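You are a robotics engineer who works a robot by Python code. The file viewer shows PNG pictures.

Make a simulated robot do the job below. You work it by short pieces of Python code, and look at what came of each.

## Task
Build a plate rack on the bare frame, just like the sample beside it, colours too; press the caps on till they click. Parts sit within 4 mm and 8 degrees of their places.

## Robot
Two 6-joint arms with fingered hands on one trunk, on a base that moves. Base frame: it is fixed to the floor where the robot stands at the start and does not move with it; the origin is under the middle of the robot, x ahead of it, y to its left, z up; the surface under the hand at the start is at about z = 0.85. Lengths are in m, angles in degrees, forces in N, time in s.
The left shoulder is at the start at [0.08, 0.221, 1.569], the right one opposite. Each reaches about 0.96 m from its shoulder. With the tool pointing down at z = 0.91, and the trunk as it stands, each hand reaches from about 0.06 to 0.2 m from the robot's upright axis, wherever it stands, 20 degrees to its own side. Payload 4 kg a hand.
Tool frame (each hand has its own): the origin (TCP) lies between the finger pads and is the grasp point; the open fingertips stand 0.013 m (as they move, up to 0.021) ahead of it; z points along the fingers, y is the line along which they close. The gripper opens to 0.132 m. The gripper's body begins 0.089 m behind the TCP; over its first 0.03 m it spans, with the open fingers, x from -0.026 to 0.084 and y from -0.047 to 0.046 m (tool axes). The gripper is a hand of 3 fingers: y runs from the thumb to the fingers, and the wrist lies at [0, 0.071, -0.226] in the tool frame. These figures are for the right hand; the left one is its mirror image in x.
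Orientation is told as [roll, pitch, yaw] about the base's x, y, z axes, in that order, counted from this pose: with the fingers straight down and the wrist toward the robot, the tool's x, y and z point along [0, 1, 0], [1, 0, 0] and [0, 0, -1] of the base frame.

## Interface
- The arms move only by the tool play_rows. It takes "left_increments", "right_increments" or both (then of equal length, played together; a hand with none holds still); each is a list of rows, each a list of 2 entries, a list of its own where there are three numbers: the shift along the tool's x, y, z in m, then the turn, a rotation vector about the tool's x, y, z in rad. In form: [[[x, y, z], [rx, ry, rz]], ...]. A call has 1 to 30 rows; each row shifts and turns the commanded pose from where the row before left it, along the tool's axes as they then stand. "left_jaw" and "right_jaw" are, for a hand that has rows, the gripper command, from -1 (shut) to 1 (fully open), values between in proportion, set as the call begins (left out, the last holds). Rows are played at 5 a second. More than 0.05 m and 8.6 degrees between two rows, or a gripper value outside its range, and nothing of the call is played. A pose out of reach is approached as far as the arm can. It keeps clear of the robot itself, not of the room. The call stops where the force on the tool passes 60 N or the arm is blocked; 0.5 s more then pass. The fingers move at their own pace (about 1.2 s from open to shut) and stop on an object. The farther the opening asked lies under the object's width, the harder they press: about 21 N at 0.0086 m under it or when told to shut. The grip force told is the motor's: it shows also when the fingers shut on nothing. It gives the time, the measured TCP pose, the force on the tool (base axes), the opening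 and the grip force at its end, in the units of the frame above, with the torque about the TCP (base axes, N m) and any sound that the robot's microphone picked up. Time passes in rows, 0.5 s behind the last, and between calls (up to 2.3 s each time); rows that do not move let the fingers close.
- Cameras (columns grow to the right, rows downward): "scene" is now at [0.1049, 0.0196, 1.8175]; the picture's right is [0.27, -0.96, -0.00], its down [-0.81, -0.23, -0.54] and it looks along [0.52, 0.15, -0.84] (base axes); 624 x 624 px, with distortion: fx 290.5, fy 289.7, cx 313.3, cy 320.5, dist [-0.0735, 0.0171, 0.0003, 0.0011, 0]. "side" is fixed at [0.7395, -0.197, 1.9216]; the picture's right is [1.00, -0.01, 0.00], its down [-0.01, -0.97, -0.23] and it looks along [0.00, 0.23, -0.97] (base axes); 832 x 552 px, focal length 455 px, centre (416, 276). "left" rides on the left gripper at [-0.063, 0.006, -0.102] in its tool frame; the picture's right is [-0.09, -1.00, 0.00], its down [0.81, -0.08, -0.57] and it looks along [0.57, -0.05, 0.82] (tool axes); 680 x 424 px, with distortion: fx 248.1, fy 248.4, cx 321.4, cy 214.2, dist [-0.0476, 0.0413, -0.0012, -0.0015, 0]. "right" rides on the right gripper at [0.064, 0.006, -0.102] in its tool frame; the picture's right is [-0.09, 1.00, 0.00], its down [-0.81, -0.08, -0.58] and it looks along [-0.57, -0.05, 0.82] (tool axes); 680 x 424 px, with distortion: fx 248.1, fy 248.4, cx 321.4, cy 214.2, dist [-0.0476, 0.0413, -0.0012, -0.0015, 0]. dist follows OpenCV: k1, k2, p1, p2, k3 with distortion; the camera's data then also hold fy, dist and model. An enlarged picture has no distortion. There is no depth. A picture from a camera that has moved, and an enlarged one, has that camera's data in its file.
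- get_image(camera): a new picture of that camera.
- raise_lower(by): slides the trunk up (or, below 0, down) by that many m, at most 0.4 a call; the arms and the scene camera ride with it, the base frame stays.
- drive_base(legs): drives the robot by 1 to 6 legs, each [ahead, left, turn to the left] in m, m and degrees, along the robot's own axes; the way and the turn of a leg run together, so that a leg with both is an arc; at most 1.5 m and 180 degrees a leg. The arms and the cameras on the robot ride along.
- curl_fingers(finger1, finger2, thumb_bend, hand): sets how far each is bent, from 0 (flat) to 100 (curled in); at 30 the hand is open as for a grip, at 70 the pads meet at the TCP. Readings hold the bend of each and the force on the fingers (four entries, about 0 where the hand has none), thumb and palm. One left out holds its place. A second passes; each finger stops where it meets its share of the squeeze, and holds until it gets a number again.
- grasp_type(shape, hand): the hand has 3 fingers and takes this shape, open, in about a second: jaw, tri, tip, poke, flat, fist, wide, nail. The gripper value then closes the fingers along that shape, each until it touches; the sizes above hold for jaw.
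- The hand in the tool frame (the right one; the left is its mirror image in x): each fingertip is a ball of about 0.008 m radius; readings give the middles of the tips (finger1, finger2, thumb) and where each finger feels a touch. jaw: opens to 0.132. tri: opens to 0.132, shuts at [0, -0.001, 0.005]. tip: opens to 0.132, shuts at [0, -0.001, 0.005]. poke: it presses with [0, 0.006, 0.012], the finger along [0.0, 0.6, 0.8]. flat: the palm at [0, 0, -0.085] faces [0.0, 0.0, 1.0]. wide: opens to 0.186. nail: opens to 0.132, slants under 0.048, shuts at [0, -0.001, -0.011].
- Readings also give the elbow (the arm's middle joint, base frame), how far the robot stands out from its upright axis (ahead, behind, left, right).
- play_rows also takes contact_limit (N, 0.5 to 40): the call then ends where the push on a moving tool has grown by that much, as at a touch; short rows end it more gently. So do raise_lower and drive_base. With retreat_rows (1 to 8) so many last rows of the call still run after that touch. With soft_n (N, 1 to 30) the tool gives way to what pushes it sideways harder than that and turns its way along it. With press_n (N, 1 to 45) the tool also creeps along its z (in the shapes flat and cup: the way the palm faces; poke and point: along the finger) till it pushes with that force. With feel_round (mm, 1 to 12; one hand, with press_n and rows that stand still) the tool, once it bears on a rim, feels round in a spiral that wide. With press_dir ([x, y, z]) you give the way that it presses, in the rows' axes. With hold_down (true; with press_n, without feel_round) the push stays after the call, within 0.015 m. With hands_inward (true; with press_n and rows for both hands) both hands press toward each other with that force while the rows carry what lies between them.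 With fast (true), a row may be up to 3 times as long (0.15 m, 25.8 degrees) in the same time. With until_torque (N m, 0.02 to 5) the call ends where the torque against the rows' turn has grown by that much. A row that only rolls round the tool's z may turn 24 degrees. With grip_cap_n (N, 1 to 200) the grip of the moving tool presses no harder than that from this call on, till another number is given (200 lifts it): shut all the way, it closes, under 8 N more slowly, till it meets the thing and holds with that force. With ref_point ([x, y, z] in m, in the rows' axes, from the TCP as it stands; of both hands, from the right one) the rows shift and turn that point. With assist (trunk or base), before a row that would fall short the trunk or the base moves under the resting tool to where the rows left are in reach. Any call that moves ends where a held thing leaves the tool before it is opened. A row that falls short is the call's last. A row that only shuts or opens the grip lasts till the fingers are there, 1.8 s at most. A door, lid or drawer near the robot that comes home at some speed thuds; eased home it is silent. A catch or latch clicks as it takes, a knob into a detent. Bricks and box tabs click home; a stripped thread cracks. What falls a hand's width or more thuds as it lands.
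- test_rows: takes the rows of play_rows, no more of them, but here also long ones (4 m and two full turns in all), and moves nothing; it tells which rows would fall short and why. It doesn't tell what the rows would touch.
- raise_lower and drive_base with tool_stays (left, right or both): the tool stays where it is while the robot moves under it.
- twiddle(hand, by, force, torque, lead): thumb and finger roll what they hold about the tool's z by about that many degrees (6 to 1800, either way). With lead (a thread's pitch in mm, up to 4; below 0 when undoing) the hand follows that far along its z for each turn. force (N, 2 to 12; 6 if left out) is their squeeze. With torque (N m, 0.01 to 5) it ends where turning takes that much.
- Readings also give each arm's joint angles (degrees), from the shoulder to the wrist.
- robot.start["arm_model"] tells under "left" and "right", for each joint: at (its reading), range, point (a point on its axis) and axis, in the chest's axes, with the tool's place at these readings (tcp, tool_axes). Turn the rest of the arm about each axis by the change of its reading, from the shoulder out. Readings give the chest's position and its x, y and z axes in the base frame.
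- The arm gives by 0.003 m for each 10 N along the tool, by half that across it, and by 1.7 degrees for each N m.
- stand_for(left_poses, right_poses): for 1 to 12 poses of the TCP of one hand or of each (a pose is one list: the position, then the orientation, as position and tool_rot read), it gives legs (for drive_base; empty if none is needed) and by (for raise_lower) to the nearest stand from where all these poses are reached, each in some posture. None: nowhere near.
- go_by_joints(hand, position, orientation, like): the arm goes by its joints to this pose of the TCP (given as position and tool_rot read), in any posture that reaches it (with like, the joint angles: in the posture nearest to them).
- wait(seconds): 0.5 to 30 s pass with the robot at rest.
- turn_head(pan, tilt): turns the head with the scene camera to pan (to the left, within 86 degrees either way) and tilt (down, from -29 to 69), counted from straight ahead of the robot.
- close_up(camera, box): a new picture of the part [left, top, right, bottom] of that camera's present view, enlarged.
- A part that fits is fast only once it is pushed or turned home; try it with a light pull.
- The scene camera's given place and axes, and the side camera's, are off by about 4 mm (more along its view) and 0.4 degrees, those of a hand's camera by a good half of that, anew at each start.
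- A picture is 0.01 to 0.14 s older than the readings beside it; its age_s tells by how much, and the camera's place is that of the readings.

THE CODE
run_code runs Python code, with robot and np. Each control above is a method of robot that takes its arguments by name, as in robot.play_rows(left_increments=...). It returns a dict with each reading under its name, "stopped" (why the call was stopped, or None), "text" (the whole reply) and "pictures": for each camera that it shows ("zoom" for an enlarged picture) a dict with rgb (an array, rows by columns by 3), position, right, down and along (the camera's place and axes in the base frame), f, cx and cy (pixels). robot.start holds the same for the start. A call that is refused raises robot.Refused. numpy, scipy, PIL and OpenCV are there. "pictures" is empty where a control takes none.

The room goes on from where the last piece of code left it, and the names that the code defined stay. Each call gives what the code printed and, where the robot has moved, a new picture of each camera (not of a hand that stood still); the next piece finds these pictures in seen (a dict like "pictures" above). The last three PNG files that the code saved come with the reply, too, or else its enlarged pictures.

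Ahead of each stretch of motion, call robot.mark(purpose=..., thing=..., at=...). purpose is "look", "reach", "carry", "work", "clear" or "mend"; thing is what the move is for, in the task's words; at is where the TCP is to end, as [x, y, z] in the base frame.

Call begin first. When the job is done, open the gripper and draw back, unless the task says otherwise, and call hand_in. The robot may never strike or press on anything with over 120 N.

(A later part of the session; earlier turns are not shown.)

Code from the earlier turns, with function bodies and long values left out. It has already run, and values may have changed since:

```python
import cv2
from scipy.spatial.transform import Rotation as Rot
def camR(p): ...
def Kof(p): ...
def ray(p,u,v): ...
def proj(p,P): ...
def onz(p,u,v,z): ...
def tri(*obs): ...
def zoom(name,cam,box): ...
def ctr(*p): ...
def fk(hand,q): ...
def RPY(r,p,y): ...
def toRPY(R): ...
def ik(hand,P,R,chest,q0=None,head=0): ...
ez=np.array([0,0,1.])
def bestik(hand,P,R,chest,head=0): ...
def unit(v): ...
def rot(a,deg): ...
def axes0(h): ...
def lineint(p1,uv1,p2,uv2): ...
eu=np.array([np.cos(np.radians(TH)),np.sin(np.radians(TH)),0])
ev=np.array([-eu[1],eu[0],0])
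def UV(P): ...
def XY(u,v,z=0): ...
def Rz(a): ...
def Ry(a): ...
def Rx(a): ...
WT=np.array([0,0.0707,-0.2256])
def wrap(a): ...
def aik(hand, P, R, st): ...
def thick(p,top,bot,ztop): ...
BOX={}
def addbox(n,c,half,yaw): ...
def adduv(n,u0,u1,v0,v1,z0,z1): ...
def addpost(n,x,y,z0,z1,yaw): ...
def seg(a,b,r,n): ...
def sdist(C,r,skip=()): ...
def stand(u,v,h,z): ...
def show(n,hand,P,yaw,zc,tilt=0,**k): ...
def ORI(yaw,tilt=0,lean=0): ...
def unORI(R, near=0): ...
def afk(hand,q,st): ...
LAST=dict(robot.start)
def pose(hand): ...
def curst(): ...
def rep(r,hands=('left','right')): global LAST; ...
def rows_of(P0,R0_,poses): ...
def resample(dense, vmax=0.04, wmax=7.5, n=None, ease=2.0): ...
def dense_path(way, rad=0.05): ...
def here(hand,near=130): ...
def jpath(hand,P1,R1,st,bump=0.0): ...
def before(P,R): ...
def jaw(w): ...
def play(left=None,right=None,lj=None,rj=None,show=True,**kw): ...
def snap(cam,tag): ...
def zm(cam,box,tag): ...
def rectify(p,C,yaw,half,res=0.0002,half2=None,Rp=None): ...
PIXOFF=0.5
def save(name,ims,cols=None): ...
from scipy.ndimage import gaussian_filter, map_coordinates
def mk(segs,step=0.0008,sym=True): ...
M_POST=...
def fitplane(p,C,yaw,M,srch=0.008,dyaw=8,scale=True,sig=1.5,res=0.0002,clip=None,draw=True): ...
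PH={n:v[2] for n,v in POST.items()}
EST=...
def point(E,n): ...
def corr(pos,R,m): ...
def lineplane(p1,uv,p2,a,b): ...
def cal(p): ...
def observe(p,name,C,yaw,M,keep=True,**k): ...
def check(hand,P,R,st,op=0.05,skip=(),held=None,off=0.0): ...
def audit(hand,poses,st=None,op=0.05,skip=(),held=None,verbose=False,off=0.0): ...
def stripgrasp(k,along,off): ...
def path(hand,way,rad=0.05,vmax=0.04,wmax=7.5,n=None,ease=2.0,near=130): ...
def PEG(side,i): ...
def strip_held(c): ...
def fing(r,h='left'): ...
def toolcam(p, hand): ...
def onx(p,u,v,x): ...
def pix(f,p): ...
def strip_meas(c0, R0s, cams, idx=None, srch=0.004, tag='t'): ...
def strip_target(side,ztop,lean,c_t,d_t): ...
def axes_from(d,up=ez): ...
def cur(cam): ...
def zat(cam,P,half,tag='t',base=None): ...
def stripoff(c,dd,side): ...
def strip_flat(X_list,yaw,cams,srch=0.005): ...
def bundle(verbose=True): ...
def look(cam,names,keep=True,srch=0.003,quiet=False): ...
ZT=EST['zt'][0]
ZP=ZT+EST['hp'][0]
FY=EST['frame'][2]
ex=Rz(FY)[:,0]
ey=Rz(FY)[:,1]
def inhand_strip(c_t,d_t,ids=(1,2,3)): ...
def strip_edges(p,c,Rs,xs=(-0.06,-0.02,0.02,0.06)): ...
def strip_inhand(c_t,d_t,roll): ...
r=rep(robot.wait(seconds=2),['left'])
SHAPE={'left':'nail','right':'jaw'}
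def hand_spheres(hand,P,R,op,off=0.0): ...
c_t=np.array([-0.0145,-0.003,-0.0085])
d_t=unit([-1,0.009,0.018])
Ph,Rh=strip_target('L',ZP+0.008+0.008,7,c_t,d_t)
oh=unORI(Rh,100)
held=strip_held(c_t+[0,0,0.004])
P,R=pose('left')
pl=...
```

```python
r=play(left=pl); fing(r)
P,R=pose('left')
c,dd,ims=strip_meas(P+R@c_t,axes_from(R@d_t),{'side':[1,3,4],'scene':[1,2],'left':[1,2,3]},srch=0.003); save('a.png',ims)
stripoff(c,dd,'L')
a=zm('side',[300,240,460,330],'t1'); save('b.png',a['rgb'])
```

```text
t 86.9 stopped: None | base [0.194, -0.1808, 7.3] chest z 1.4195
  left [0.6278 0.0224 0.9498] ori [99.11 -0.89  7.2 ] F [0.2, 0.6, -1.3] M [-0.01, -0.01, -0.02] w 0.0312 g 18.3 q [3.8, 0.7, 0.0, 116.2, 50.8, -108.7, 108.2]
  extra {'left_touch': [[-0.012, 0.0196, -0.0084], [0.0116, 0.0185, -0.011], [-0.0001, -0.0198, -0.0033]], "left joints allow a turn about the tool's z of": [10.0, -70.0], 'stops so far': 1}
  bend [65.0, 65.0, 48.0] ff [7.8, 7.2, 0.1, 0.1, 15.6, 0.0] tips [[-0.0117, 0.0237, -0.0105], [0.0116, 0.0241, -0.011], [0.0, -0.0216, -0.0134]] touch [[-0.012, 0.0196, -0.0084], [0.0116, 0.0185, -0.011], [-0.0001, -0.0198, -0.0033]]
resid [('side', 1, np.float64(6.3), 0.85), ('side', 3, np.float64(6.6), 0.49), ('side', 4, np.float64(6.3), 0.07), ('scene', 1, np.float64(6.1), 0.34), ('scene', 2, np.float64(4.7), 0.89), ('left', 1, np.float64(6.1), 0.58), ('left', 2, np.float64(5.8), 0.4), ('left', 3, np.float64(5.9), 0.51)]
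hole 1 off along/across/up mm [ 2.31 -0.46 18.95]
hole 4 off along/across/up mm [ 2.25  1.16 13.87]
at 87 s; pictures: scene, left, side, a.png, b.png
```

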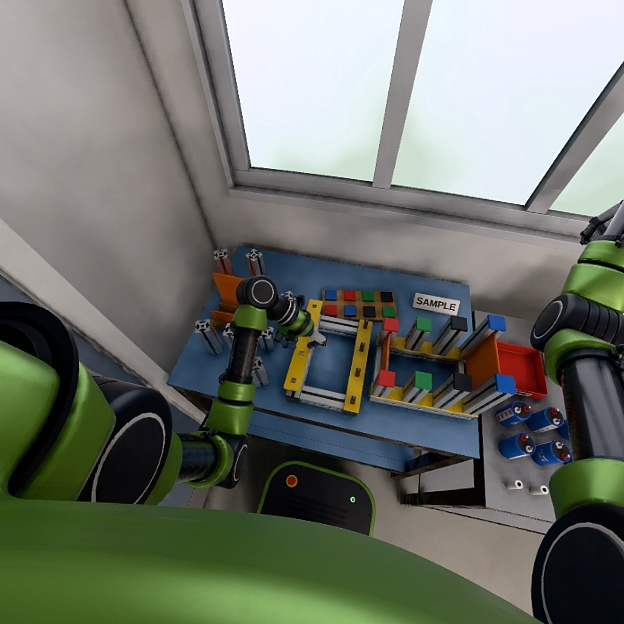

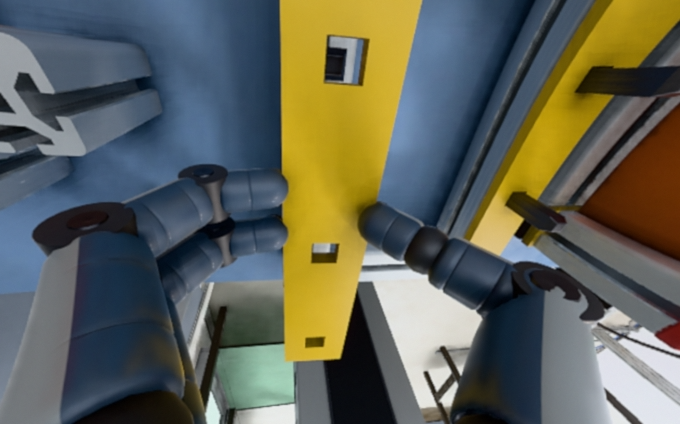

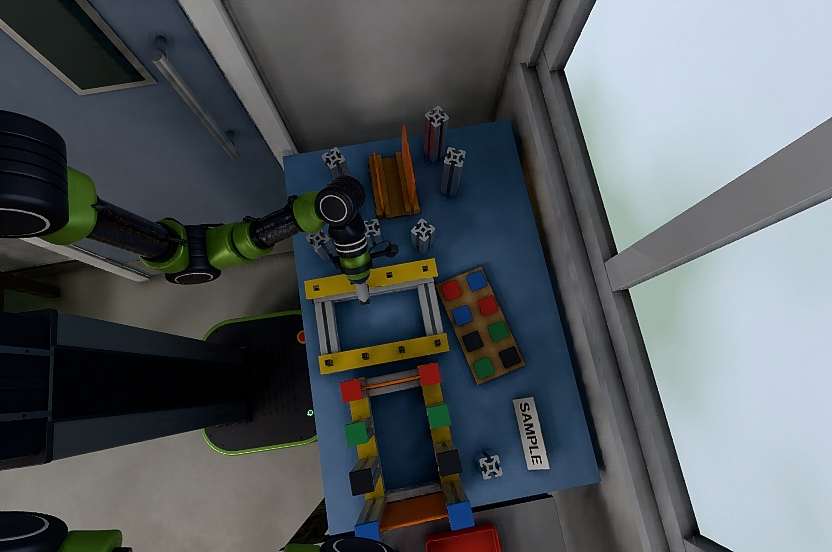

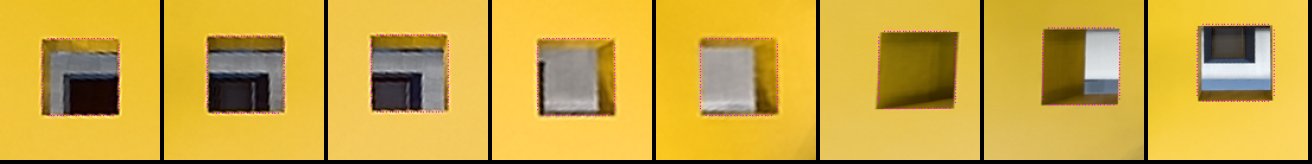

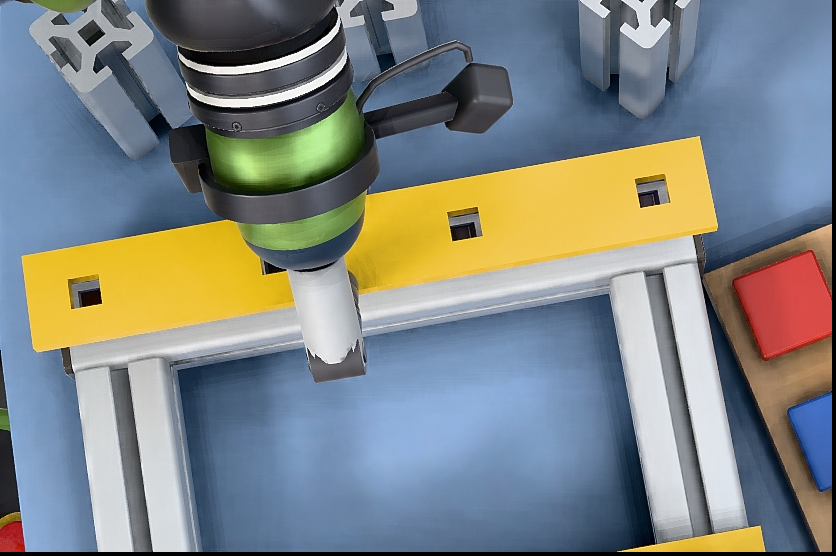

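```python
c2,dd2,ims=strip_meas(c,axes_from(dd),{'side':[1,3,4],'scene':[1,2]},srch=0.0015); stripoff(c2,dd2,'L')
save('a.png',zm('scene',[270,285,340,400],'t')['rgb'])
ims=look('left',['R3','R2','B'],keep=False); save('b.png',ims)
```

```text
resid [('side', 1, np.float64(6.3), 0.07), ('side', 3, np.float64(6.6), 0.05), ('side', 4, np.float64(6.4), 0.07), ('scene', 1, np.float64(6.1), 0.05), ('scene', 2, np.float64(4.7), 0.06)]
hole 1 off along/across/up mm [ 1.86 -1.11 21.07]
hole 4 off along/across/up mm [ 1.83  0.31 17.54]
R3 left [ 0.7061 -0.1219  0.9393] yaw 9.46 s 1.000 sc 2.25      off mm [-0.12  5.61]
R2 left [ 0.6288 -0.1361  0.9393] yaw 9.46 s 1.000 sc 3.93      off mm [1.48 4.5 ]
B left [0.638  0.1474 0.9313] yaw 10.36 s 0.978 sc 2.57      off mm [ 1.14 -0.49]
at 87 s; pictures: a.png, b.png
```

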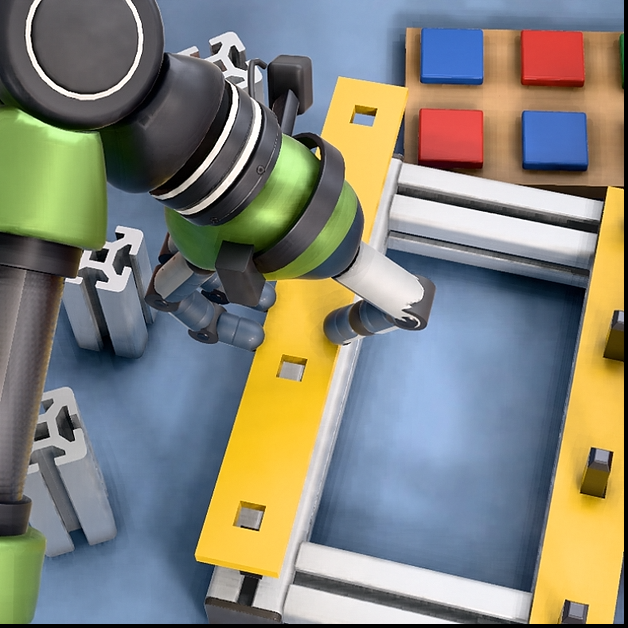

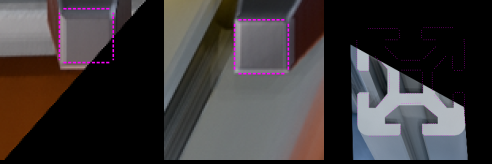

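```python
c,dd=c2,dd2
P,R=pose('left')
dR=Rot.from_rotvec(np.cross(dd,ex)).as_matrix(); mid=(PEG('L',1)+PEG('L',4))/2; sh=mid-c; sh[2]=0
R1=dR@R; P1=c+sh+dR@(P-c)
pl=[(P1-ez*d,R1) for d in (0.001,0.004,0.008,0.012,0.015,0.019,0.024,0.029,0.034,0.039,0.044,0.049,0.053,0.056,0.059,0.061,0.063,0.065)]
r=play(left=pl,contact_limit=4); fing(r); print(P-pose('left')[0])
a=zm('side',[300,240,460,330],'t1'); b=zm('scene',[270,285,340,410],'t2')
```

```text
t 90.6 stopped: stopped in row 16 (left hand): the force on the tool changed by as much as was asked; the commanded pose now lies on the row's line, as far along as the tool got | base [0.1941, -0.1808, 7.3] chest z 1.4194
  left [0.6241 0.0231 0.8923] ori [99.04 -1.88  7.4 ] F [0.3, -0.2, 0.0] M [-0.01, 0.05, 0.01] w 0.0315 g 18.2 q [4.2, -2.4, 0.0, 109.7, 48.8, -102.2, 99.7]
  extra {'left_touch': [[-0.0116, 0.0176, -0.0079], [0.0113, 0.0175, -0.0099], [-0.0006, -0.0223, -0.0042]], "left joints allow a turn about the tool's z of": [20.0, -70.0], 'stops so far': 1, 'stopped in row 16 (left hand)': "the force on the tool changed by as much as was asked; the commanded pose now lies on the row's line, as far along as the tool got"}
  bend [66.0, 66.0, 48.0] ff [8.3, 7.1, 0.0, 0.0, 15.9, 0.0] tips [[-0.0117, 0.0237, -0.0105], [0.0119, 0.0229, -0.011], [0.0, -0.0216, -0.0134]] touch [[-0.0116, 0.0176, -0.0079], [0.0113, 0.0175, -0.0099], [-0.0006, -0.0223, -0.0042]]
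[ 0.0037 -0.0007  0.0575]
at 91 s; pictures: scene, left, side, 353_zoom.png, 354_zoom.png
```

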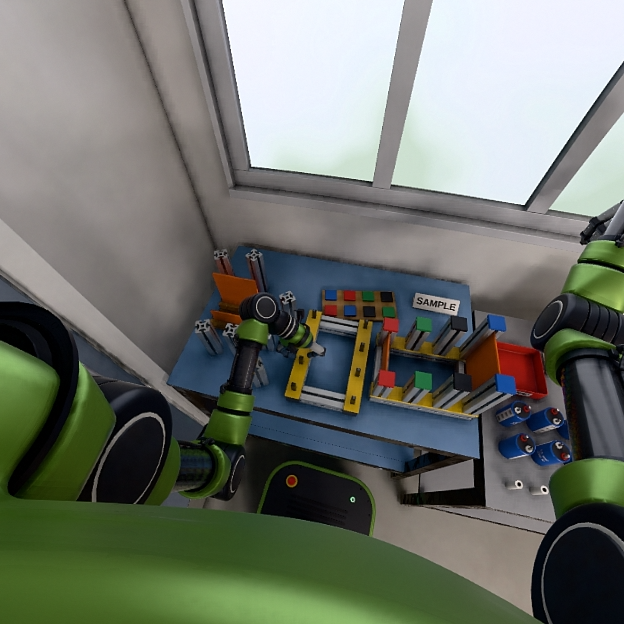

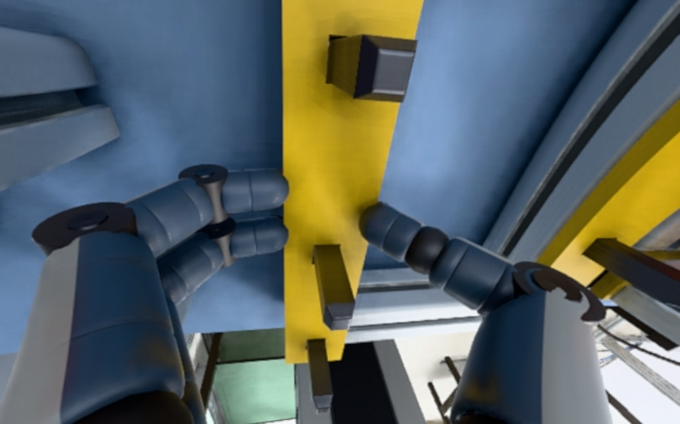

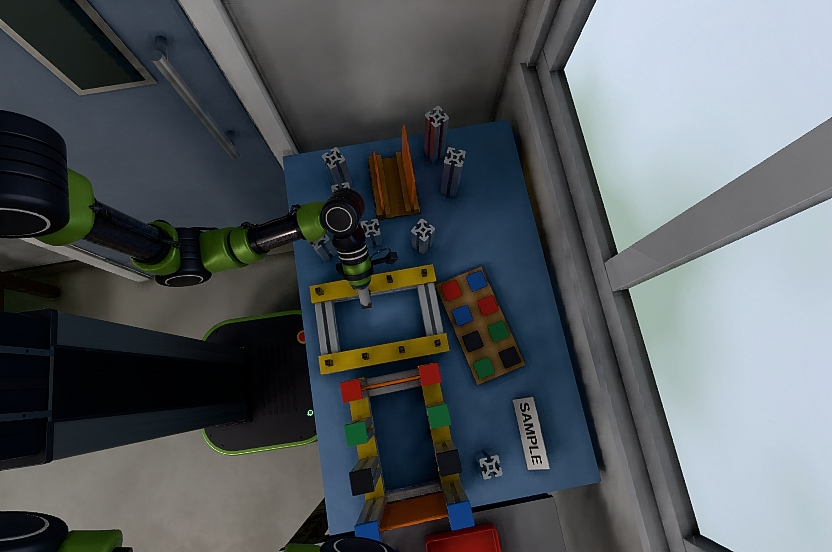

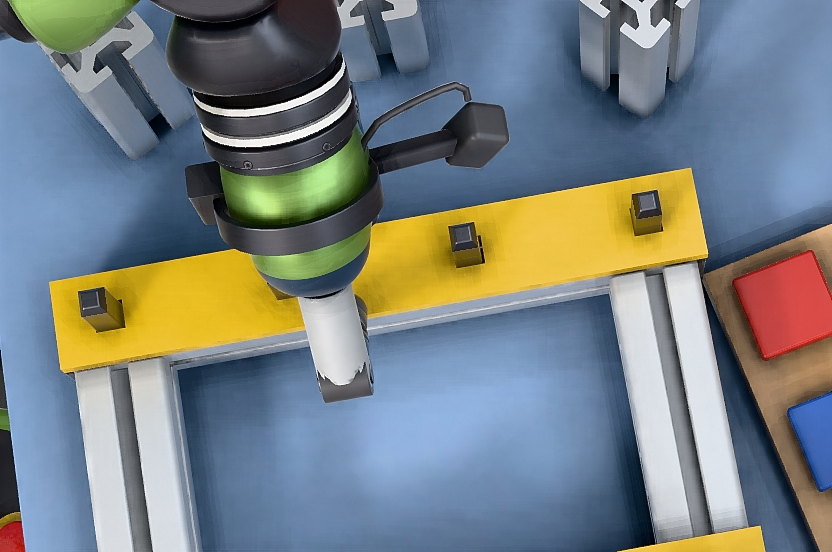

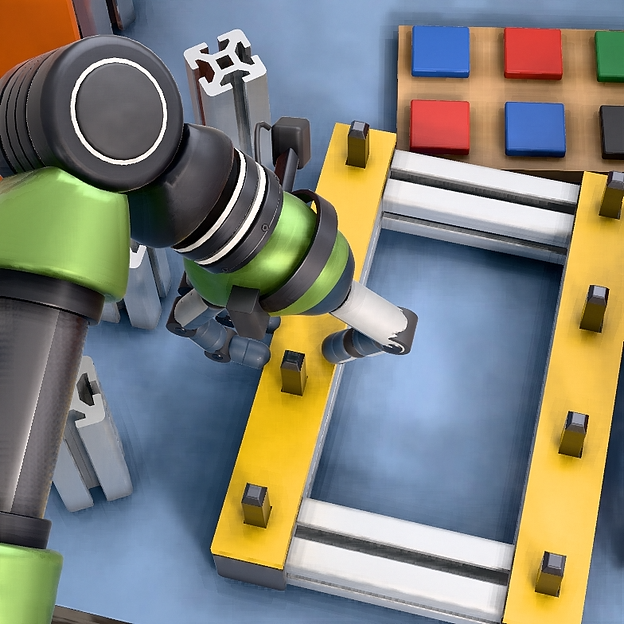

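```python
addbox('stripL',(PEG('L',1)+PEG('L',4))/2+ez*(ZT+0.044),[0.144,0.02,0.004],FY)
P,R=pose('left')
PB=point(EST,'B')
robot.mark(purpose='clear',thing='yellow strip on the left rail',at=(P+ez*0.14).tolist())
pl=[(P,R),(P,R)]+path('left',[(P+ez*0.05,(99,-1,7)),(XY(0.61,-0.03,1.03),(118,0,3))],rad=0.03,vmax=0.035,near=100)
audit('left',pl[3:],op=0.05,skip=('stripL','railL'))
r=play(left=pl,lj=jaw(0.05),grip_cap_n=200)
r=rep(robot.grasp_type(shape='jaw',hand='left'),['left']); SHAPE['left']='jaw'
def pgrasp(n,yaw,tilt=0,depth=0.018):
    X=point(EST,n); R=ORI(yaw,tilt); return X-ez*depth-R@np.array([0,0,0.0048]),(yaw,tilt,0)
for tilt in (15,20,25):
    G,O=pgrasp('H',EST['H'][2]+90,tilt); print(tilt,check('right',G,ORI(*O),curst(),0.056,('H',)),check('right',G+ez*0.15,ORI(O[0]+15,tilt),curst(),0.04))
    for z in (0.96,1.02): print('   ',check('right',PEG('R',1)+ez*z,ORI(FY+180,tilt),curst(),0.05,('pegR1',)))
```

```text
left {'n': 6, 'bad': [], 'spare': 0.259, 'm': (2, 5, [8, 3, 130, 46, -113, 129]), 'arm': (0.097, 'A', 0), 'hand': (0.02, 'pegL2', 0)}
t 93.8 stopped: None | base [0.194, -0.1808, 7.3] chest z 1.4195
  left [0.6091 0.0643 1.0306] ori [117.81  -0.2    2.8 ] F [-1.1, -0.4, -0.2] M [0.04, 0.04, 0.0] w 0.0499 g 0.0 q [8.1, 2.9, 0.0, 130.3, 46.2, -113.0, 128.8]
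  extra {"left joints allow a turn about the tool's z of": [0.0, -50.0], 'stops so far': 1}
t 94.7 stopped: None | base [0.194, -0.1808, 7.3] chest z 1.4195
  left [0.609  0.0644 1.0301] ori [117.8  -0.1   2.8] F [0.0, -0.6, -0.7] M [-0.01, 0.0, -0.01] w 0.1292 g 0.2 q [8.1, 2.8, 0.0, 130.3, 46.2, -113.0, 128.7]
  extra {'stops so far': 1}
15 {'ok': True, 'spare': 0.023, 'm': 17, 'q': [-2, 47, 41, -41, -98, -100], 'arm': (0.06, 's6'), 'hand': (0.015, 's6')} {'ok': True, 'spare': 0.089, 'm': 7, 'q': [-3, 45, 70, -45, -108, -129], 'arm': (0.058, 's2'), 'hand': (0.041, 's6')}
    {'ok': True, 'spare': 0.314, 'm': 17, 'q': [-52, -4, 123, -39, -98, -149], 'arm': (0.137, 'table2'), 'hand': (0.035, 'pegR2')}
    {'ok': True, 'spare': 0.346, 'm': 9, 'q': [-52, 1, 130, -40, -106, -156], 'arm': (0.154, 'table2'), 'hand': (0.044, 's0')}
20 {'ok': True, 'spare': 0.003, 'm': 20, 'q': [-2, 56, 22, -41, -95, -97], 'arm': (0.053, 'sill'), 'hand': (0.025, 's6')} {'ok': True, 'spare': 0.07, 'm': 6, 'q': [-4, 48, 63, -47, -109, -130], 'arm': (0.072, 's2'), 'hand': (0.042, 's6')}
    {'ok': True, 'spare': 0.298, 'm': 15, 'q': [-54, -2, 121, -43, -100, -150], 'arm': (0.144, 'table2'), 'hand': (0.035, 'pegR2')}
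    {'ok': True, 'spare': 0.33, 'm': 7, 'q': [-54, 2, 127, -44, -108, -158], 'arm': (0.161, 'table2'), 'hand': (0.044, 's0')}
25 {'ok': False, 'spare': -0.017} {'ok': True, 'spare': 0.051, 'm': 6, 'q': [-4, 51, 55, -48, -109, -130], 'arm': (0.09, 's2'), 'hand': (0.043, 's6')}
    {'ok': True, 'spare': 0.282, 'm': 13, 'q': [-56, -1, 117, -46, -102, -152], 'arm': (0.151, 'table2'), 'hand': (0.036, 'pegR2')}
    {'ok': True, 'spare': 0.314, 'm': 6, 'q': [-56, 4, 124, -49, -109, -160], 'arm': (0.168, 'table2'), 'hand': (0.044, 's0')}
at 95 s; pictures: scene, left, side
```

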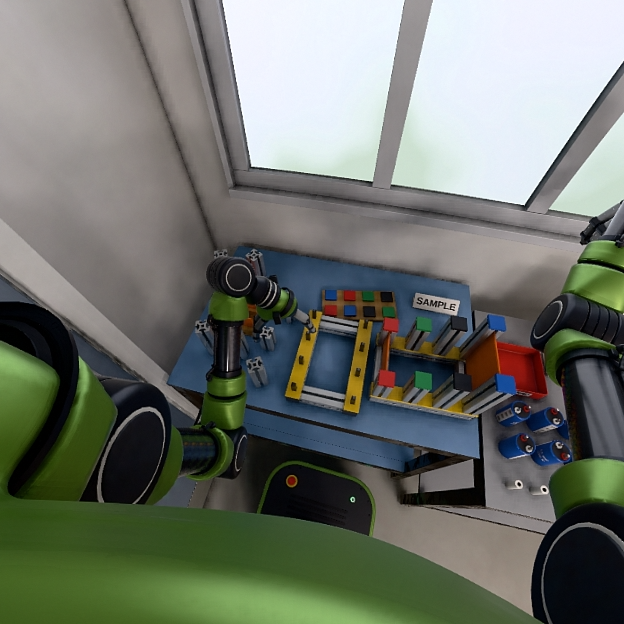

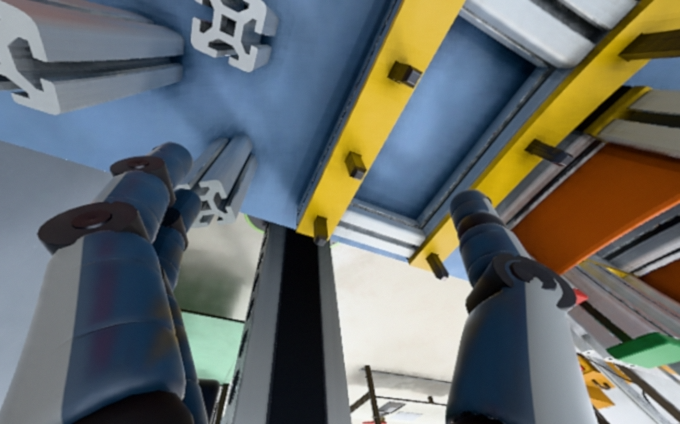

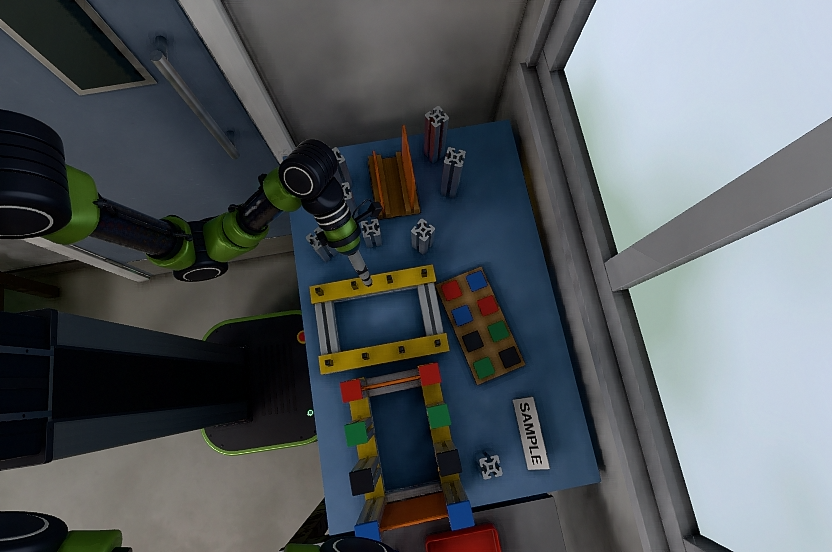

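```python
def arm_spheres(hand,P,R,st,op=0.05):
    sol,_=aik(hand,P,R,st)
    if not sol: return []
    q,m,S,E,W=sol[0]
    return seg(S,E,0.058,8)+[(E,0.075)]+seg(E,W,0.045,10)+[(W,0.052)]+hand_spheres(hand,np.array(P),R,op)
def armarm(pl,pr,st=None):
    st=st or curst(); n=max(len(pl),len(pr)); best=9
    for i in range(n):
        a=arm_spheres('left',*pl[min(i,len(pl)-1)],st); b=arm_spheres('right',*pr[min(i,len(pr)-1)],st)
        if not a or not b: continue
        A=np.array([x for x,_ in a]);B=np.array([x for x,_ in b]); d=np.linalg.norm(A[:,None]-B[None],axis=2)-np.array([r for _,r in a])[:,None]-np.array([r for _,r in b])[None]
        best=min(best,d.min())
    return round(float(best),3)
GH,OH=pgrasp('H',EST['H'][2]+90,17)
GA,OA=pgrasp('A',EST['A'][2]+90)
pr=path('right',[(GH-ORI(*OH)[:,2]*0.16+ev*-0.02,(106,15)),(GH-ORI(*OH)[:,2]*0.05,OH),(GH,OH)],rad=[0.08,0.02],vmax=0.036,ease=3)
pl=path('left',[(GA+ez*0.065,OA)],n=len(pr))
o1=audit('right',pr,op=0.06,skip=('H',)); o2=audit('left',pl,op=0.1); print(armarm(pl,pr))
t=robot.test_rows(left_increments=rows_of(*pose('left'),pl),right_increments=rows_of(*pose('right'),pr)); print(t['text'])
if 'every row' in t['text'] and o1['hand'][0]>0.01:
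    robot.mark(purpose='reach',thing='short post behind the sample',at=GH.tolist())
    r=play(left=pl,right=pr,lj=jaw(0.06),rj=jaw(0.06)); print(GH)
```

```text
right {'n': 15, 'bad': [], 'spare': 0.015, 'm': (9, 7, [1, 56, 52, -44, -106, -119]), 'arm': (0.056, 'sill', 11), 'hand': (0.005, 'sign', 4)}
left {'n': 15, 'bad': [], 'spare': 0.346, 'm': (2, 0, [8, 3, 130, 46, -113, 129]), 'arm': (0.143, 'A', 0), 'hand': (0.044, 'A', 8)}
0.326
every row is in reach
left fingertips at the last pose, as now bent (base frame): [[0.485, 0.176, 1.008], [0.467, 0.161, 1.008], [0.569, 0.06, 1.009]]
right fingertips at the last pose, as now bent (base frame): [[0.867, -0.333, 0.917], [0.89, -0.329, 0.91], [0.895, -0.407, 0.915]]
at 95 s; pictures: scene, side
```

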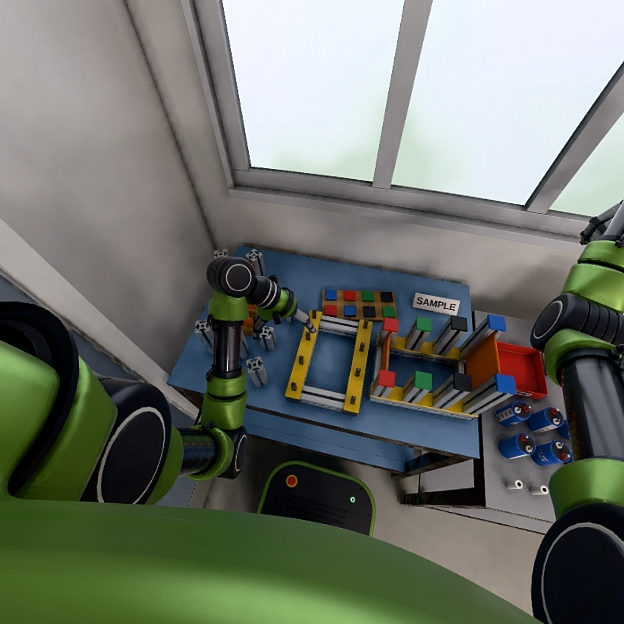

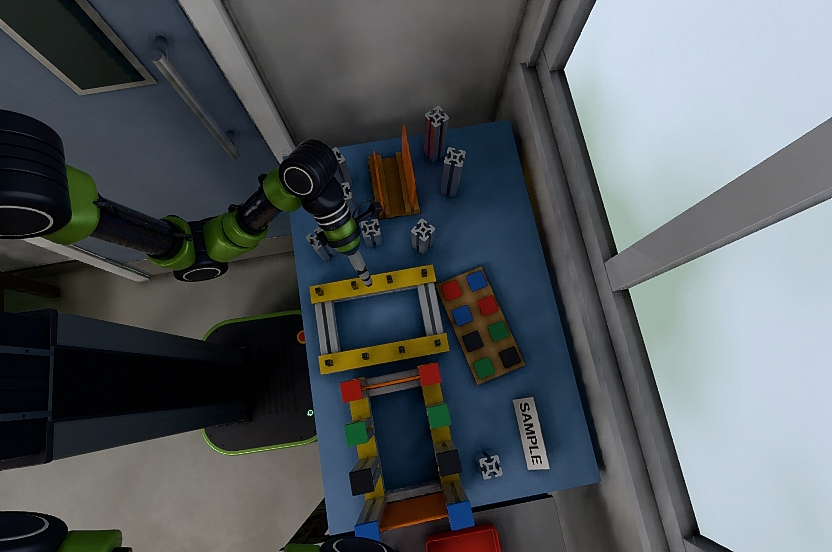

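```python
adduv('sign',0.72,1.07,-1.6,-0.77,0.85,1.08); adduv('label',0.89,0.96,-0.53,-0.36,0.85,0.90)
o1=audit('right',pr,op=0.06,skip=('H',))
if o1['hand'][0]>0.01:
    robot.mark(purpose='reach',thing='short post behind the sample',at=GH.tolist())
    r=play(left=pl,right=pr,lj=jaw(0.06),rj=jaw(0.06)); print(GH)
    ims=look('right',['H'],srch=0.005)+look('side',['H'],keep=False)+look('left',['A'],srch=0.005); save('a.png',ims)
```

```text
right {'n': 15, 'bad': [], 'spare': 0.015, 'm': (9, 7, [1, 56, 52, -44, -106, -119]), 'arm': (0.056, 'sill', 11), 'hand': (0.019, 's6', 14)}
t 99.1 stopped: None | base [0.194, -0.1808, 7.3] chest z 1.4191
  left [0.523  0.1156 1.0142] ori [130.4   0.2   0.1] F [0.6, 0.7, 0.5] M [0.01, -0.02, -0.01] w 0.0594 g 0.0 q [21.0, -9.5, 0.0, 140.7, 43.6, -113.8, 126.5]
  right [ 0.8871 -0.3677  0.9198] ori [101.53  17.1   -0.1 ] F [-0.1, -0.3, 0.7] M [0.03, 0.01, -0.03] w 0.06 g 0.1 q [-1.9, 47.1, 0.0, 40.0, -41.2, -99.3, -100.7]
  extra {"left joints allow a turn about the tool's z of": [0.0, -50.0], "right joints allow a turn about the tool's z of": [10.0, -70.0], 'stops so far': 1}
[ 0.8885 -0.3678  0.9184]
H right [ 0.8862 -0.3682  0.9318] yaw 11.45 s 0.997 sc 3.88      off mm [-0.91 -0.06]
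H side [ 0.8871 -0.3682  0.9318] yaw 11.67 s 1.000 sc 1.32      off mm [ 0.02 -0.1 ]
A left [0.5235 0.1162 0.9613] yaw 40.57 s 1.000 sc 5.09      off mm [0.42 0.68]
at 99 s; pictures: scene, right, left, side, a.png
```

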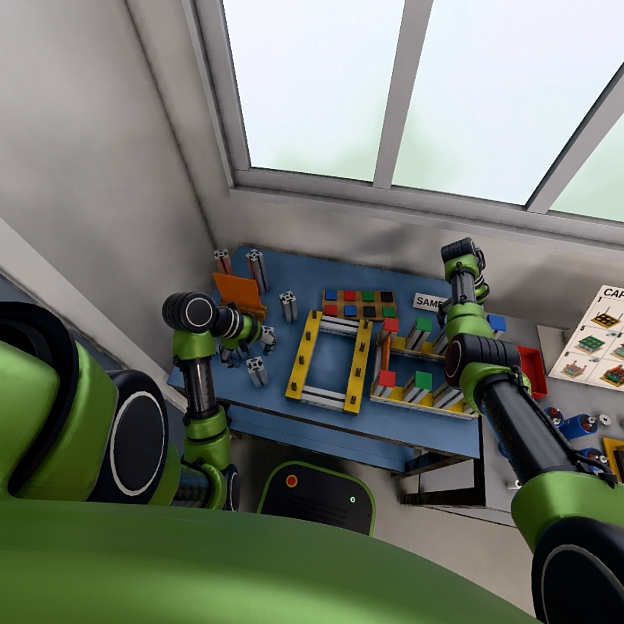

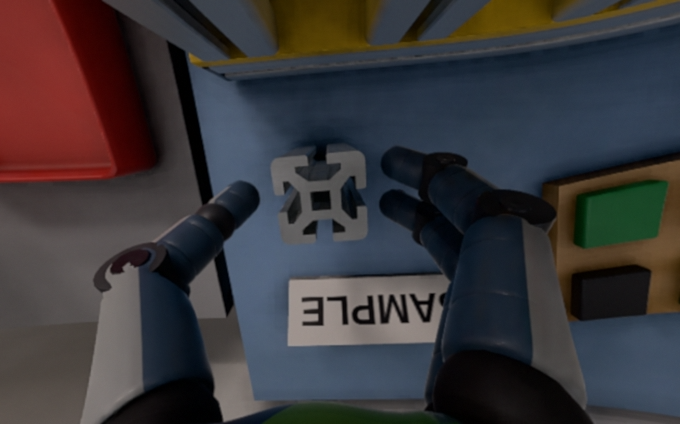

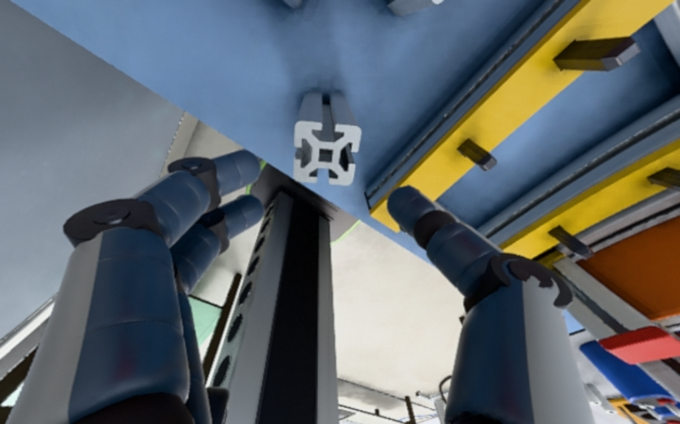

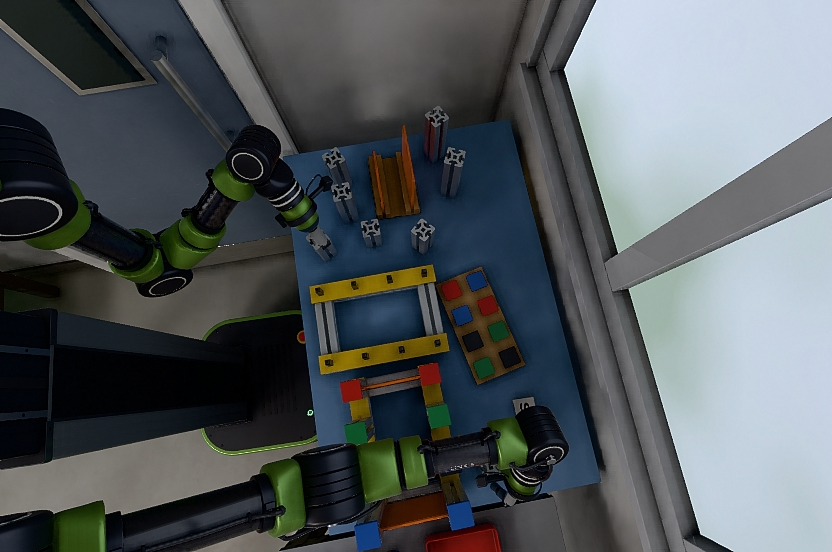

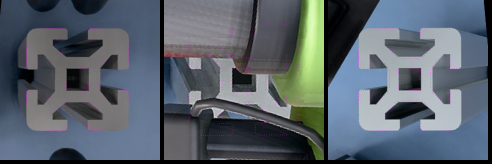

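```python
P,R=pose('right'); T=P+[0.0004,0,-0.0015]
r=play(right=[(T,R)]*3,rj=-1); fing(r,'right')
def segs3(segs,step):
    P=[];D=[]
    for a,b in segs:
        a=np.array(a,float);b=np.array(b,float);L=np.linalg.norm(b-a);n=max(2,int(L/step));t=(np.arange(n)+.5)/n
        P+=list(a+np.outer(t,b-a)); D+=[(b-a)/L]*n
    return np.array(P).reshape(-1,3),np.array(D).reshape(-1,3)
def post_model(h):
    def f(cpos):
        P=[];D=[]
        if cpos[2]>0.02:
            P.append(np.c_[M_POST[0],np.zeros(len(M_POST[0]))][::2]); D.append(np.c_[-M_POST[1][:,1],M_POST[1][:,0],np.zeros(len(M_POST[0]))][::2])
        sg=[]
        for k in range(4):
            r=Rz(90*k); n=r[:,0]; v=cpos-n*0.02; 
            if v@n/np.linalg.norm(v-[0,0,-h/2])>0.08:
                for s in (-1,1):
                    sg.append((r@[0.02,s*0.0041,-0.003],r@[0.02,s*0.0041,-h+0.002]))
                    sg.append((r@[0.02,s*0.0046,-h],r@[0.02,s*0.016,-h]))
        if np.abs(cpos[:2]).max()>0.03:
            cs=[np.array([a*0.016,b*0.016]) for a in (-1,1) for b in (-1,1)]; base=np.arctan2(-cpos[1],-cpos[0]); cand=[]
            for c in cs:
                d=c-cpos[:2]; L=np.linalg.norm(d); an=(np.arctan2(d[1],d[0])-base+np.pi)%(2*np.pi)-np.pi; w=np.arcsin(0.004/L)
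                for s in (-1,1):
                    a=base+an+s*w; cand.append((an+s*w,cpos[:2]+np.array([np.cos(a),np.sin(a)])*L*np.cos(w)))
            for _,q in (min(cand,key=lambda x:x[0]),max(cand,key=lambda x:x[0])): sg.append(([*q,-0.003],[*q,-h+0.002]))
        if sg:
            a,b=segs3(sg,0.002); P.append(a); D.append(b)
        return np.vstack(P),np.vstack(D)
    return f
def occluders():
    o=[]
    for h in ('left','right'):
        o+=arm_spheres(h,*pose(h),curst(),LAST[h+'_grip_width']) or hand_spheres(h,*pose(h),LAST[h+'_grip_width'])
    return np.array([a for a,b in o]),np.array([b for a,b in o])
def visible(cpos,X,occ,skipbox=()):
    C,r=occ; keep=np.linalg.norm(C-cpos,axis=1)>r+0.004; C=C[keep]; r=np.minimum(r[keep],0.048)+0.001
    d=X-cpos; L=np.linalg.norm(d,axis=1); d=d/L[:,None]; t=np.clip(d@(C-cpos).T,0,(L-0.001)[:,None])
    dist=np.linalg.norm(cpos+d[:,None]*t[...,None]-C[None],axis=2); ok=(dist>r[None]).all(1)
    for n,(c,h,Rb) in BOX.items():
        if n in skipbox or n in ('table','wall','lwall','door','sill','winframe','table2','sign','handle'): continue
        o=(cpos-c)@Rb; dd=d@Rb; dd=np.where(np.abs(dd)<1e-9,1e-9,dd); t1=(-h-o)/dd; t2=(h-o)/dd
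        tn=np.minimum(t1,t2).max(1); tf=np.maximum(t1,t2).min(1); ok&=~((tn<tf)&(tn>0)&(tn<L-0.004))
    return ok
def pin(p,X): c=(X-p['position'])@camR(p); return np.c_[c[:,0]/c[:,2]*p['f']+p['cx'],c[:,1]/c[:,2]*p.get('fy',p['f'])+p['cy']],c[:,2]
def fit3d(model,T,Rm,pics,skipbox=(),ranges=(3,2,1.2,0.8,0.6),sp=0.003,sr=3.0,slack=None,crop=True):
    # pics: calibrated enlarged pictures; slack: per picture sigma of a free shift of that camera (m)
    occ=occluders(); T0,Rm0=np.array(T,float),Rm.copy(); G=[]
    for p in pics:
        g=gaussian_filter(p['rgb'].astype(np.float32),(1.0,1.0,0)); G.append(g)
    slack=slack or [0.001 if p['cam'] in ('left','right') else 0.0002 for p in pics]
    x=np.zeros(6+3*len(pics))
    def cur_(x): return T0+x[:3],Rot.from_rotvec(x[3:6]).as_matrix()@Rm0
    for rg in ranges:
        T,Rm=cur_(x); data=[]
        for k,(p,g) in enumerate(zip(pics,G)):
            Pm,Dm=model(Rm.T@(p['position']-T)); X=T+Pm@Rm.T; ok=visible(p['position'],X,occ,skipbox); X=X+x[6+3*k:9+3*k]
            uv,z=pin(p,X); uv2,_=pin(p,X+Dm@Rm.T*0.001); t=uv2-uv; t/=np.linalg.norm(t,axis=1)[:,None]+1e-9; n=np.c_[-t[:,1],t[:,0]]
            H,W=g.shape[:2]; ok&=(uv[:,0]>8)&(uv[:,1]>8)&(uv[:,0]<W-8)&(uv[:,1]<H-8)&(z>0.02)
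            Pm,uv,n,z,t=Pm[ok],uv[ok],n[ok],z[ok],t[ok]
            if len(Pm)==0: data.append(None); continue
            ppm=p['f']/z.mean()*1e-3; m=max(3,int(rg*ppm)+1); s=np.arange(-m-1,m+1.01,0.5); prof=0
            for tt in (-2,0,2):
                Q=uv[:,None]+n[:,None]*s[None,:,None]+t[:,None]*tt-PIXOFF
                prof=prof+np.stack([map_coordinates(g[...,c],[Q[...,1],Q[...,0]],order=1,mode='nearest') for c in range(3)],-1)/3
            gr=np.linalg.norm(prof[:,4:]-prof[:,:-4],axis=2)/2; s2=s[2:-2]
            w=np.sqrt(gr)*np.exp(-0.5*(s2/(0.8*m))**2); pk=np.zeros_like(w,bool); pk[:,1:-1]=(gr[:,1:-1]>=gr[:,:-2])&(gr[:,1:-1]>=gr[:,2:]); w=w*pk
            j=np.argmax(w,1); ii=np.arange(len(j)); good=(w[ii,j]>0)&(gr[ii,j]>2.0); j=np.clip(j,1,len(s2)-2)
            a,b,c=gr[ii,j-1],gr[ii,j],gr[ii,j+1]; off=s2[j]+0.5*np.clip(0.5*(a-c)/(a-2*b+c-1e-6),-1,1)
            data.append((Pm[good],(uv+n*off[:,None])[good],n[good],ppm,np.sqrt(np.clip(b[good]/15,0.1,1))))
        def res(x):
            T,Rm=cur_(x); r=[]
            for k,(p,dt) in enumerate(zip(pics,data)):
                if dt is None or len(dt[0])==0: continue
                uv,_=pin(p,T+dt[0]@Rm.T+x[6+3*k:9+3*k]); r.append(((uv-dt[1])*dt[2]).sum(1)/dt[3]*dt[4]/0.3)
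            return np.concatenate(r)
        pri=np.r_[[sp]*3,[np.radians(sr)]*3,np.repeat(slack,3)]/3
        for it in range(4):
            r0=res(x); w=1/np.sqrt(1+(r0/(max(0.5,rg*0.7)))**2)
            J=np.stack([(res(x+np.eye(len(x))[i]*1e-5)-r0)/1e-5 for i in range(len(x))],1)*w[:,None]
            A=J.T@J+np.diag(1/pri**2); x=x-np.linalg.solve(A,J.T@(r0*w)+x/pri**2)
    T,Rm=cur_(x); ims=[]; r0=res(x)
    for k,(p,dt) in enumerate(zip(pics,data)):
        im=p['rgb'].copy(); Pm,_=model(Rm.T@(p['position']-T)); uv,_=pin(p,T+Pm@Rm.T+x[6+3*k:9+3*k])
        ok=visible(p['position'],T+Pm@Rm.T,occ,skipbox)
        for (u,v),o in zip(uv,ok):
            if o and 0<=u<im.shape[1] and 0<=v<im.shape[0]: cv2.circle(im,(int(u*16-8),int(v*16-8)),14,(255,0,255),-1,cv2.LINE_AA,4)
        if crop:
            u0,v0=np.maximum(uv.min(0)-50,0).astype(int); u1,v1=(uv.max(0)+50).astype(int); im=im[v0:max(v1,v0+2),u0:max(u1,u0+2)]
        ims.append(im)
    print('  fit n',[0 if d is None else len(d[0]) for d in data],'median mm %.2f'%(np.median(np.abs(r0))*0.3),'shifts',np.round(x[6:].reshape(-1,3)*1e3,1).tolist())
    return T,Rm,ims
HELD={}
def post_frame(n): return point(EST,n),Rz(EST[n][2])
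def post_inhand(hand,n):
    # the post as gripped, by the hand camera alone; returned in the tool frame
    P,R=pose(hand); T,Rm=post_frame(n); p=cal(zat(hand,T-ez*0.02,0.045))
    f=fitplane(p,T,EST[n][2],M_POST,srch=0.005,dyaw=6); T=p['position']+(f['X']-p['position'])/f['s']*1.003; Rm=Rz(f['yaw'])
    T,Rm,ims=fit3d(post_model(PH[n]),T,Rm,[p],(n,),ranges=(1.2,0.8,0.6),sr=1.0,slack=[1e-5]); save('a.png',ims)
    HELD[hand]=(n,R.T@(T-P),R.T@Rm); print('  top in tool',HELD[hand][1],'axis tilt deg',np.degrees(Rm[:2,2]),'yaw',np.degrees(np.arctan2(Rm[1,0],Rm[0,0])))
post_inhand('right','H')
```

```text
t 100.2 stopped: None | base [0.194, -0.1808, 7.3] chest z 1.4191
  right [ 0.8877 -0.3673  0.9187] ori [101.63  17.    -0.1 ] F [0.5, -0.1, 0.9] M [0.01, 0.0, -0.01] w 0.0364 g 11.4 q [-2.0, 47.3, 0.0, 39.4, -41.1, -99.1, -100.4]
  extra {'left_mean force': [-0.09, 0.05, -0.07], 'right_mean force': [0.24, 0.19, 0.22], 'right_touch': [[0.0109, 0.019, 0.0047], [-0.0124, 0.0186, 0.0051], [-0.0001, -0.021, 0.0035]], "right joints allow a turn about the tool's z of": [10.0, -70.0], 'stops so far': 1}
  bend [59.0, 59.0, 58.0] ff [1.4, 1.3, 0.0, 0.1, 1.9, 0.0] tips [[0.0118, 0.0257, 0.0051], [-0.0121, 0.025, 0.0051], [0.0, -0.0275, 0.0042]] touch [[0.0109, 0.019, 0.0047], [-0.0124, 0.0186, 0.0051], [-0.0001, -0.021, 0.0035]]
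  fit n [143] median mm 0.04 shifts [[-0.0, -0.0, 0.0]]
  top in tool [ 0.0049 -0.0005 -0.0135] axis tilt deg [0.059  0.0058] yaw 11.540067219543175
at 100 s; pictures: scene, right, side, a.png
```

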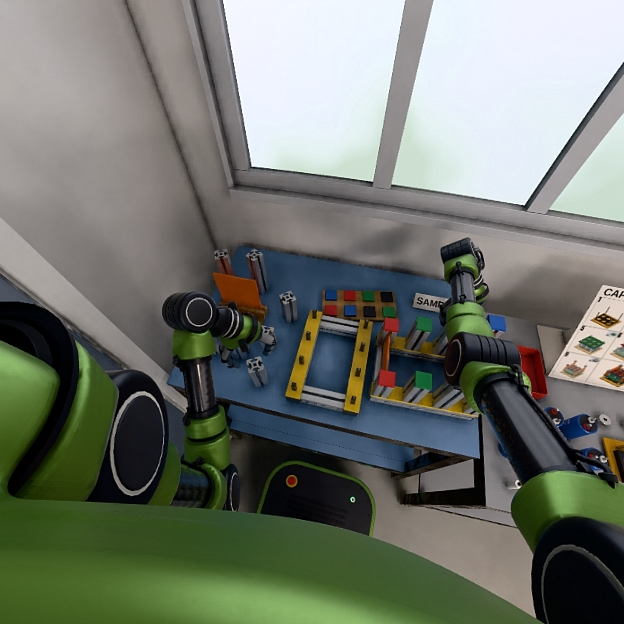

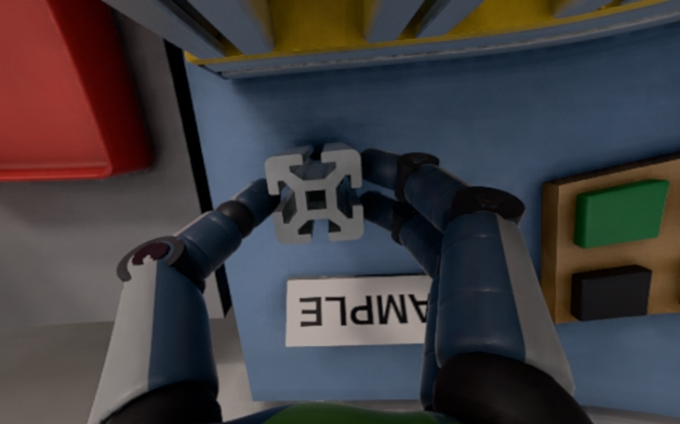

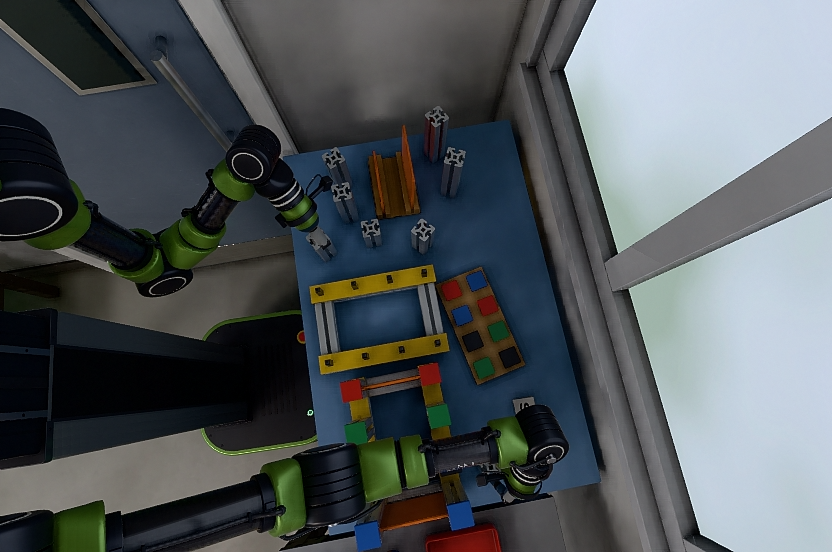

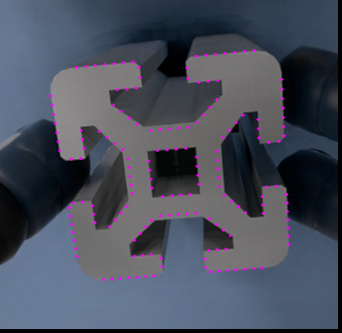

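```python
def held_spheres(hand):
    n,t,Rt=HELD[hand]; h=PH[n]
    pts=np.array([[x,y,-z] for x in (-0.014,0.014) for y in (-0.014,0.014) for z in np.linspace(0.006,h-0.006,int(h/0.012)+1)])
    return t+pts@Rt.T,np.full(len(pts),0.0065)
def align(Rm):
    # rotation that sets the part upright and square with the frame
    y=np.degrees(np.arctan2(Rm[1,0],Rm[0,0])); k=np.round((y-FY)/90); return Rz(FY+90*k)@Rm.T
def post_target(hand,peg,zbot,O):
    n,t,Rt=HELD[hand]; R=ORI(*O); R=align(R@Rt)@R
    return PEG(peg[0],int(peg[1]))+ez*(zbot+PH[n])-R@t,R
def post_meas(hand,peg,cams,sr=2.5):
    n,t,Rt=HELD[hand]; P,R=pose(hand); T=P+R@t; Rm=R@Rt; h=PH[n]
    pics=[cal(zat(c,T-ez*h/2*(1 if c not in('left','right') else 0.7),h/2*0.75+0.03)) for c in cams]
    T,Rm,ims=fit3d(post_model(h),T,Rm,pics,(n,),sr=sr); save('a.png',ims)
    B=T-Rm[:,2]*h; e=B-PEG(peg[0],int(peg[1]))-ez*ZP; a=np.degrees(Rot.from_matrix(align(Rm).T).as_rotvec())
    print('  bottom off along/across/up mm',np.round(np.array([e@ex,e@ey,e[2]])*1e3,2),'rot deg',np.round([a@ex,a@ey,a[2]],2),'| in tool',R.T@(T-P))
    return T,Rm
Ph,Rh=post_target('right','R1',ZP+0.009,(FY+180,17,0)); oh=unORI(Rh,180); P,R=pose('right'); print(Ph,oh)
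pr=path('right',[(P+ez*0.115+eu*0.018,(112,17)),(XY(0.84,-0.23,1.045),(150,17)),(XY(0.62,-0.205,1.04),(182,17)),(Ph+ez*0.016,oh),(Ph,oh)],rad=[0.05,0.08,0.05,0.014],vmax=0.038,ease=3)
o=audit('right',pr,op=0.036,skip=('H',),held=held_spheres('right')); o2=audit('right',pr[2:-1],op=0.036,skip=('H',),held=held_spheres('right')); print(armarm([pose('left')],pr))
t=robot.test_rows(right_increments=rows_of(*pose('right'),pr)); print(t['text'])
```

```text
[ 0.5478 -0.1531  1.0139] [189.5482  16.941   -0.0981]
right {'n': 21, 'bad': [], 'spare': 0.018, 'm': (7, 18, [-52, 4, 127, -42, -108, -158]), 'arm': (0.064, 'sill', 1), 'hand': (0.019, 's6', 0), 'held': (0.008, 'table', 0)}
right {'n': 18, 'bad': [], 'spare': 0.034, 'm': (7, 16, [-52, 4, 127, -42, -108, -158]), 'arm': (0.07, 'sill', 0), 'hand': (0.031, 's7', 0), 'held': (0.018, 'pegR1', 17)}
0.106
every row is in reach
right fingertips at the last pose, as now bent (base frame): [[0.524, -0.171, 1.01], [0.52, -0.148, 1.003], [0.576, -0.15, 1.008]]
at 100 s; pictures: scene, side
```

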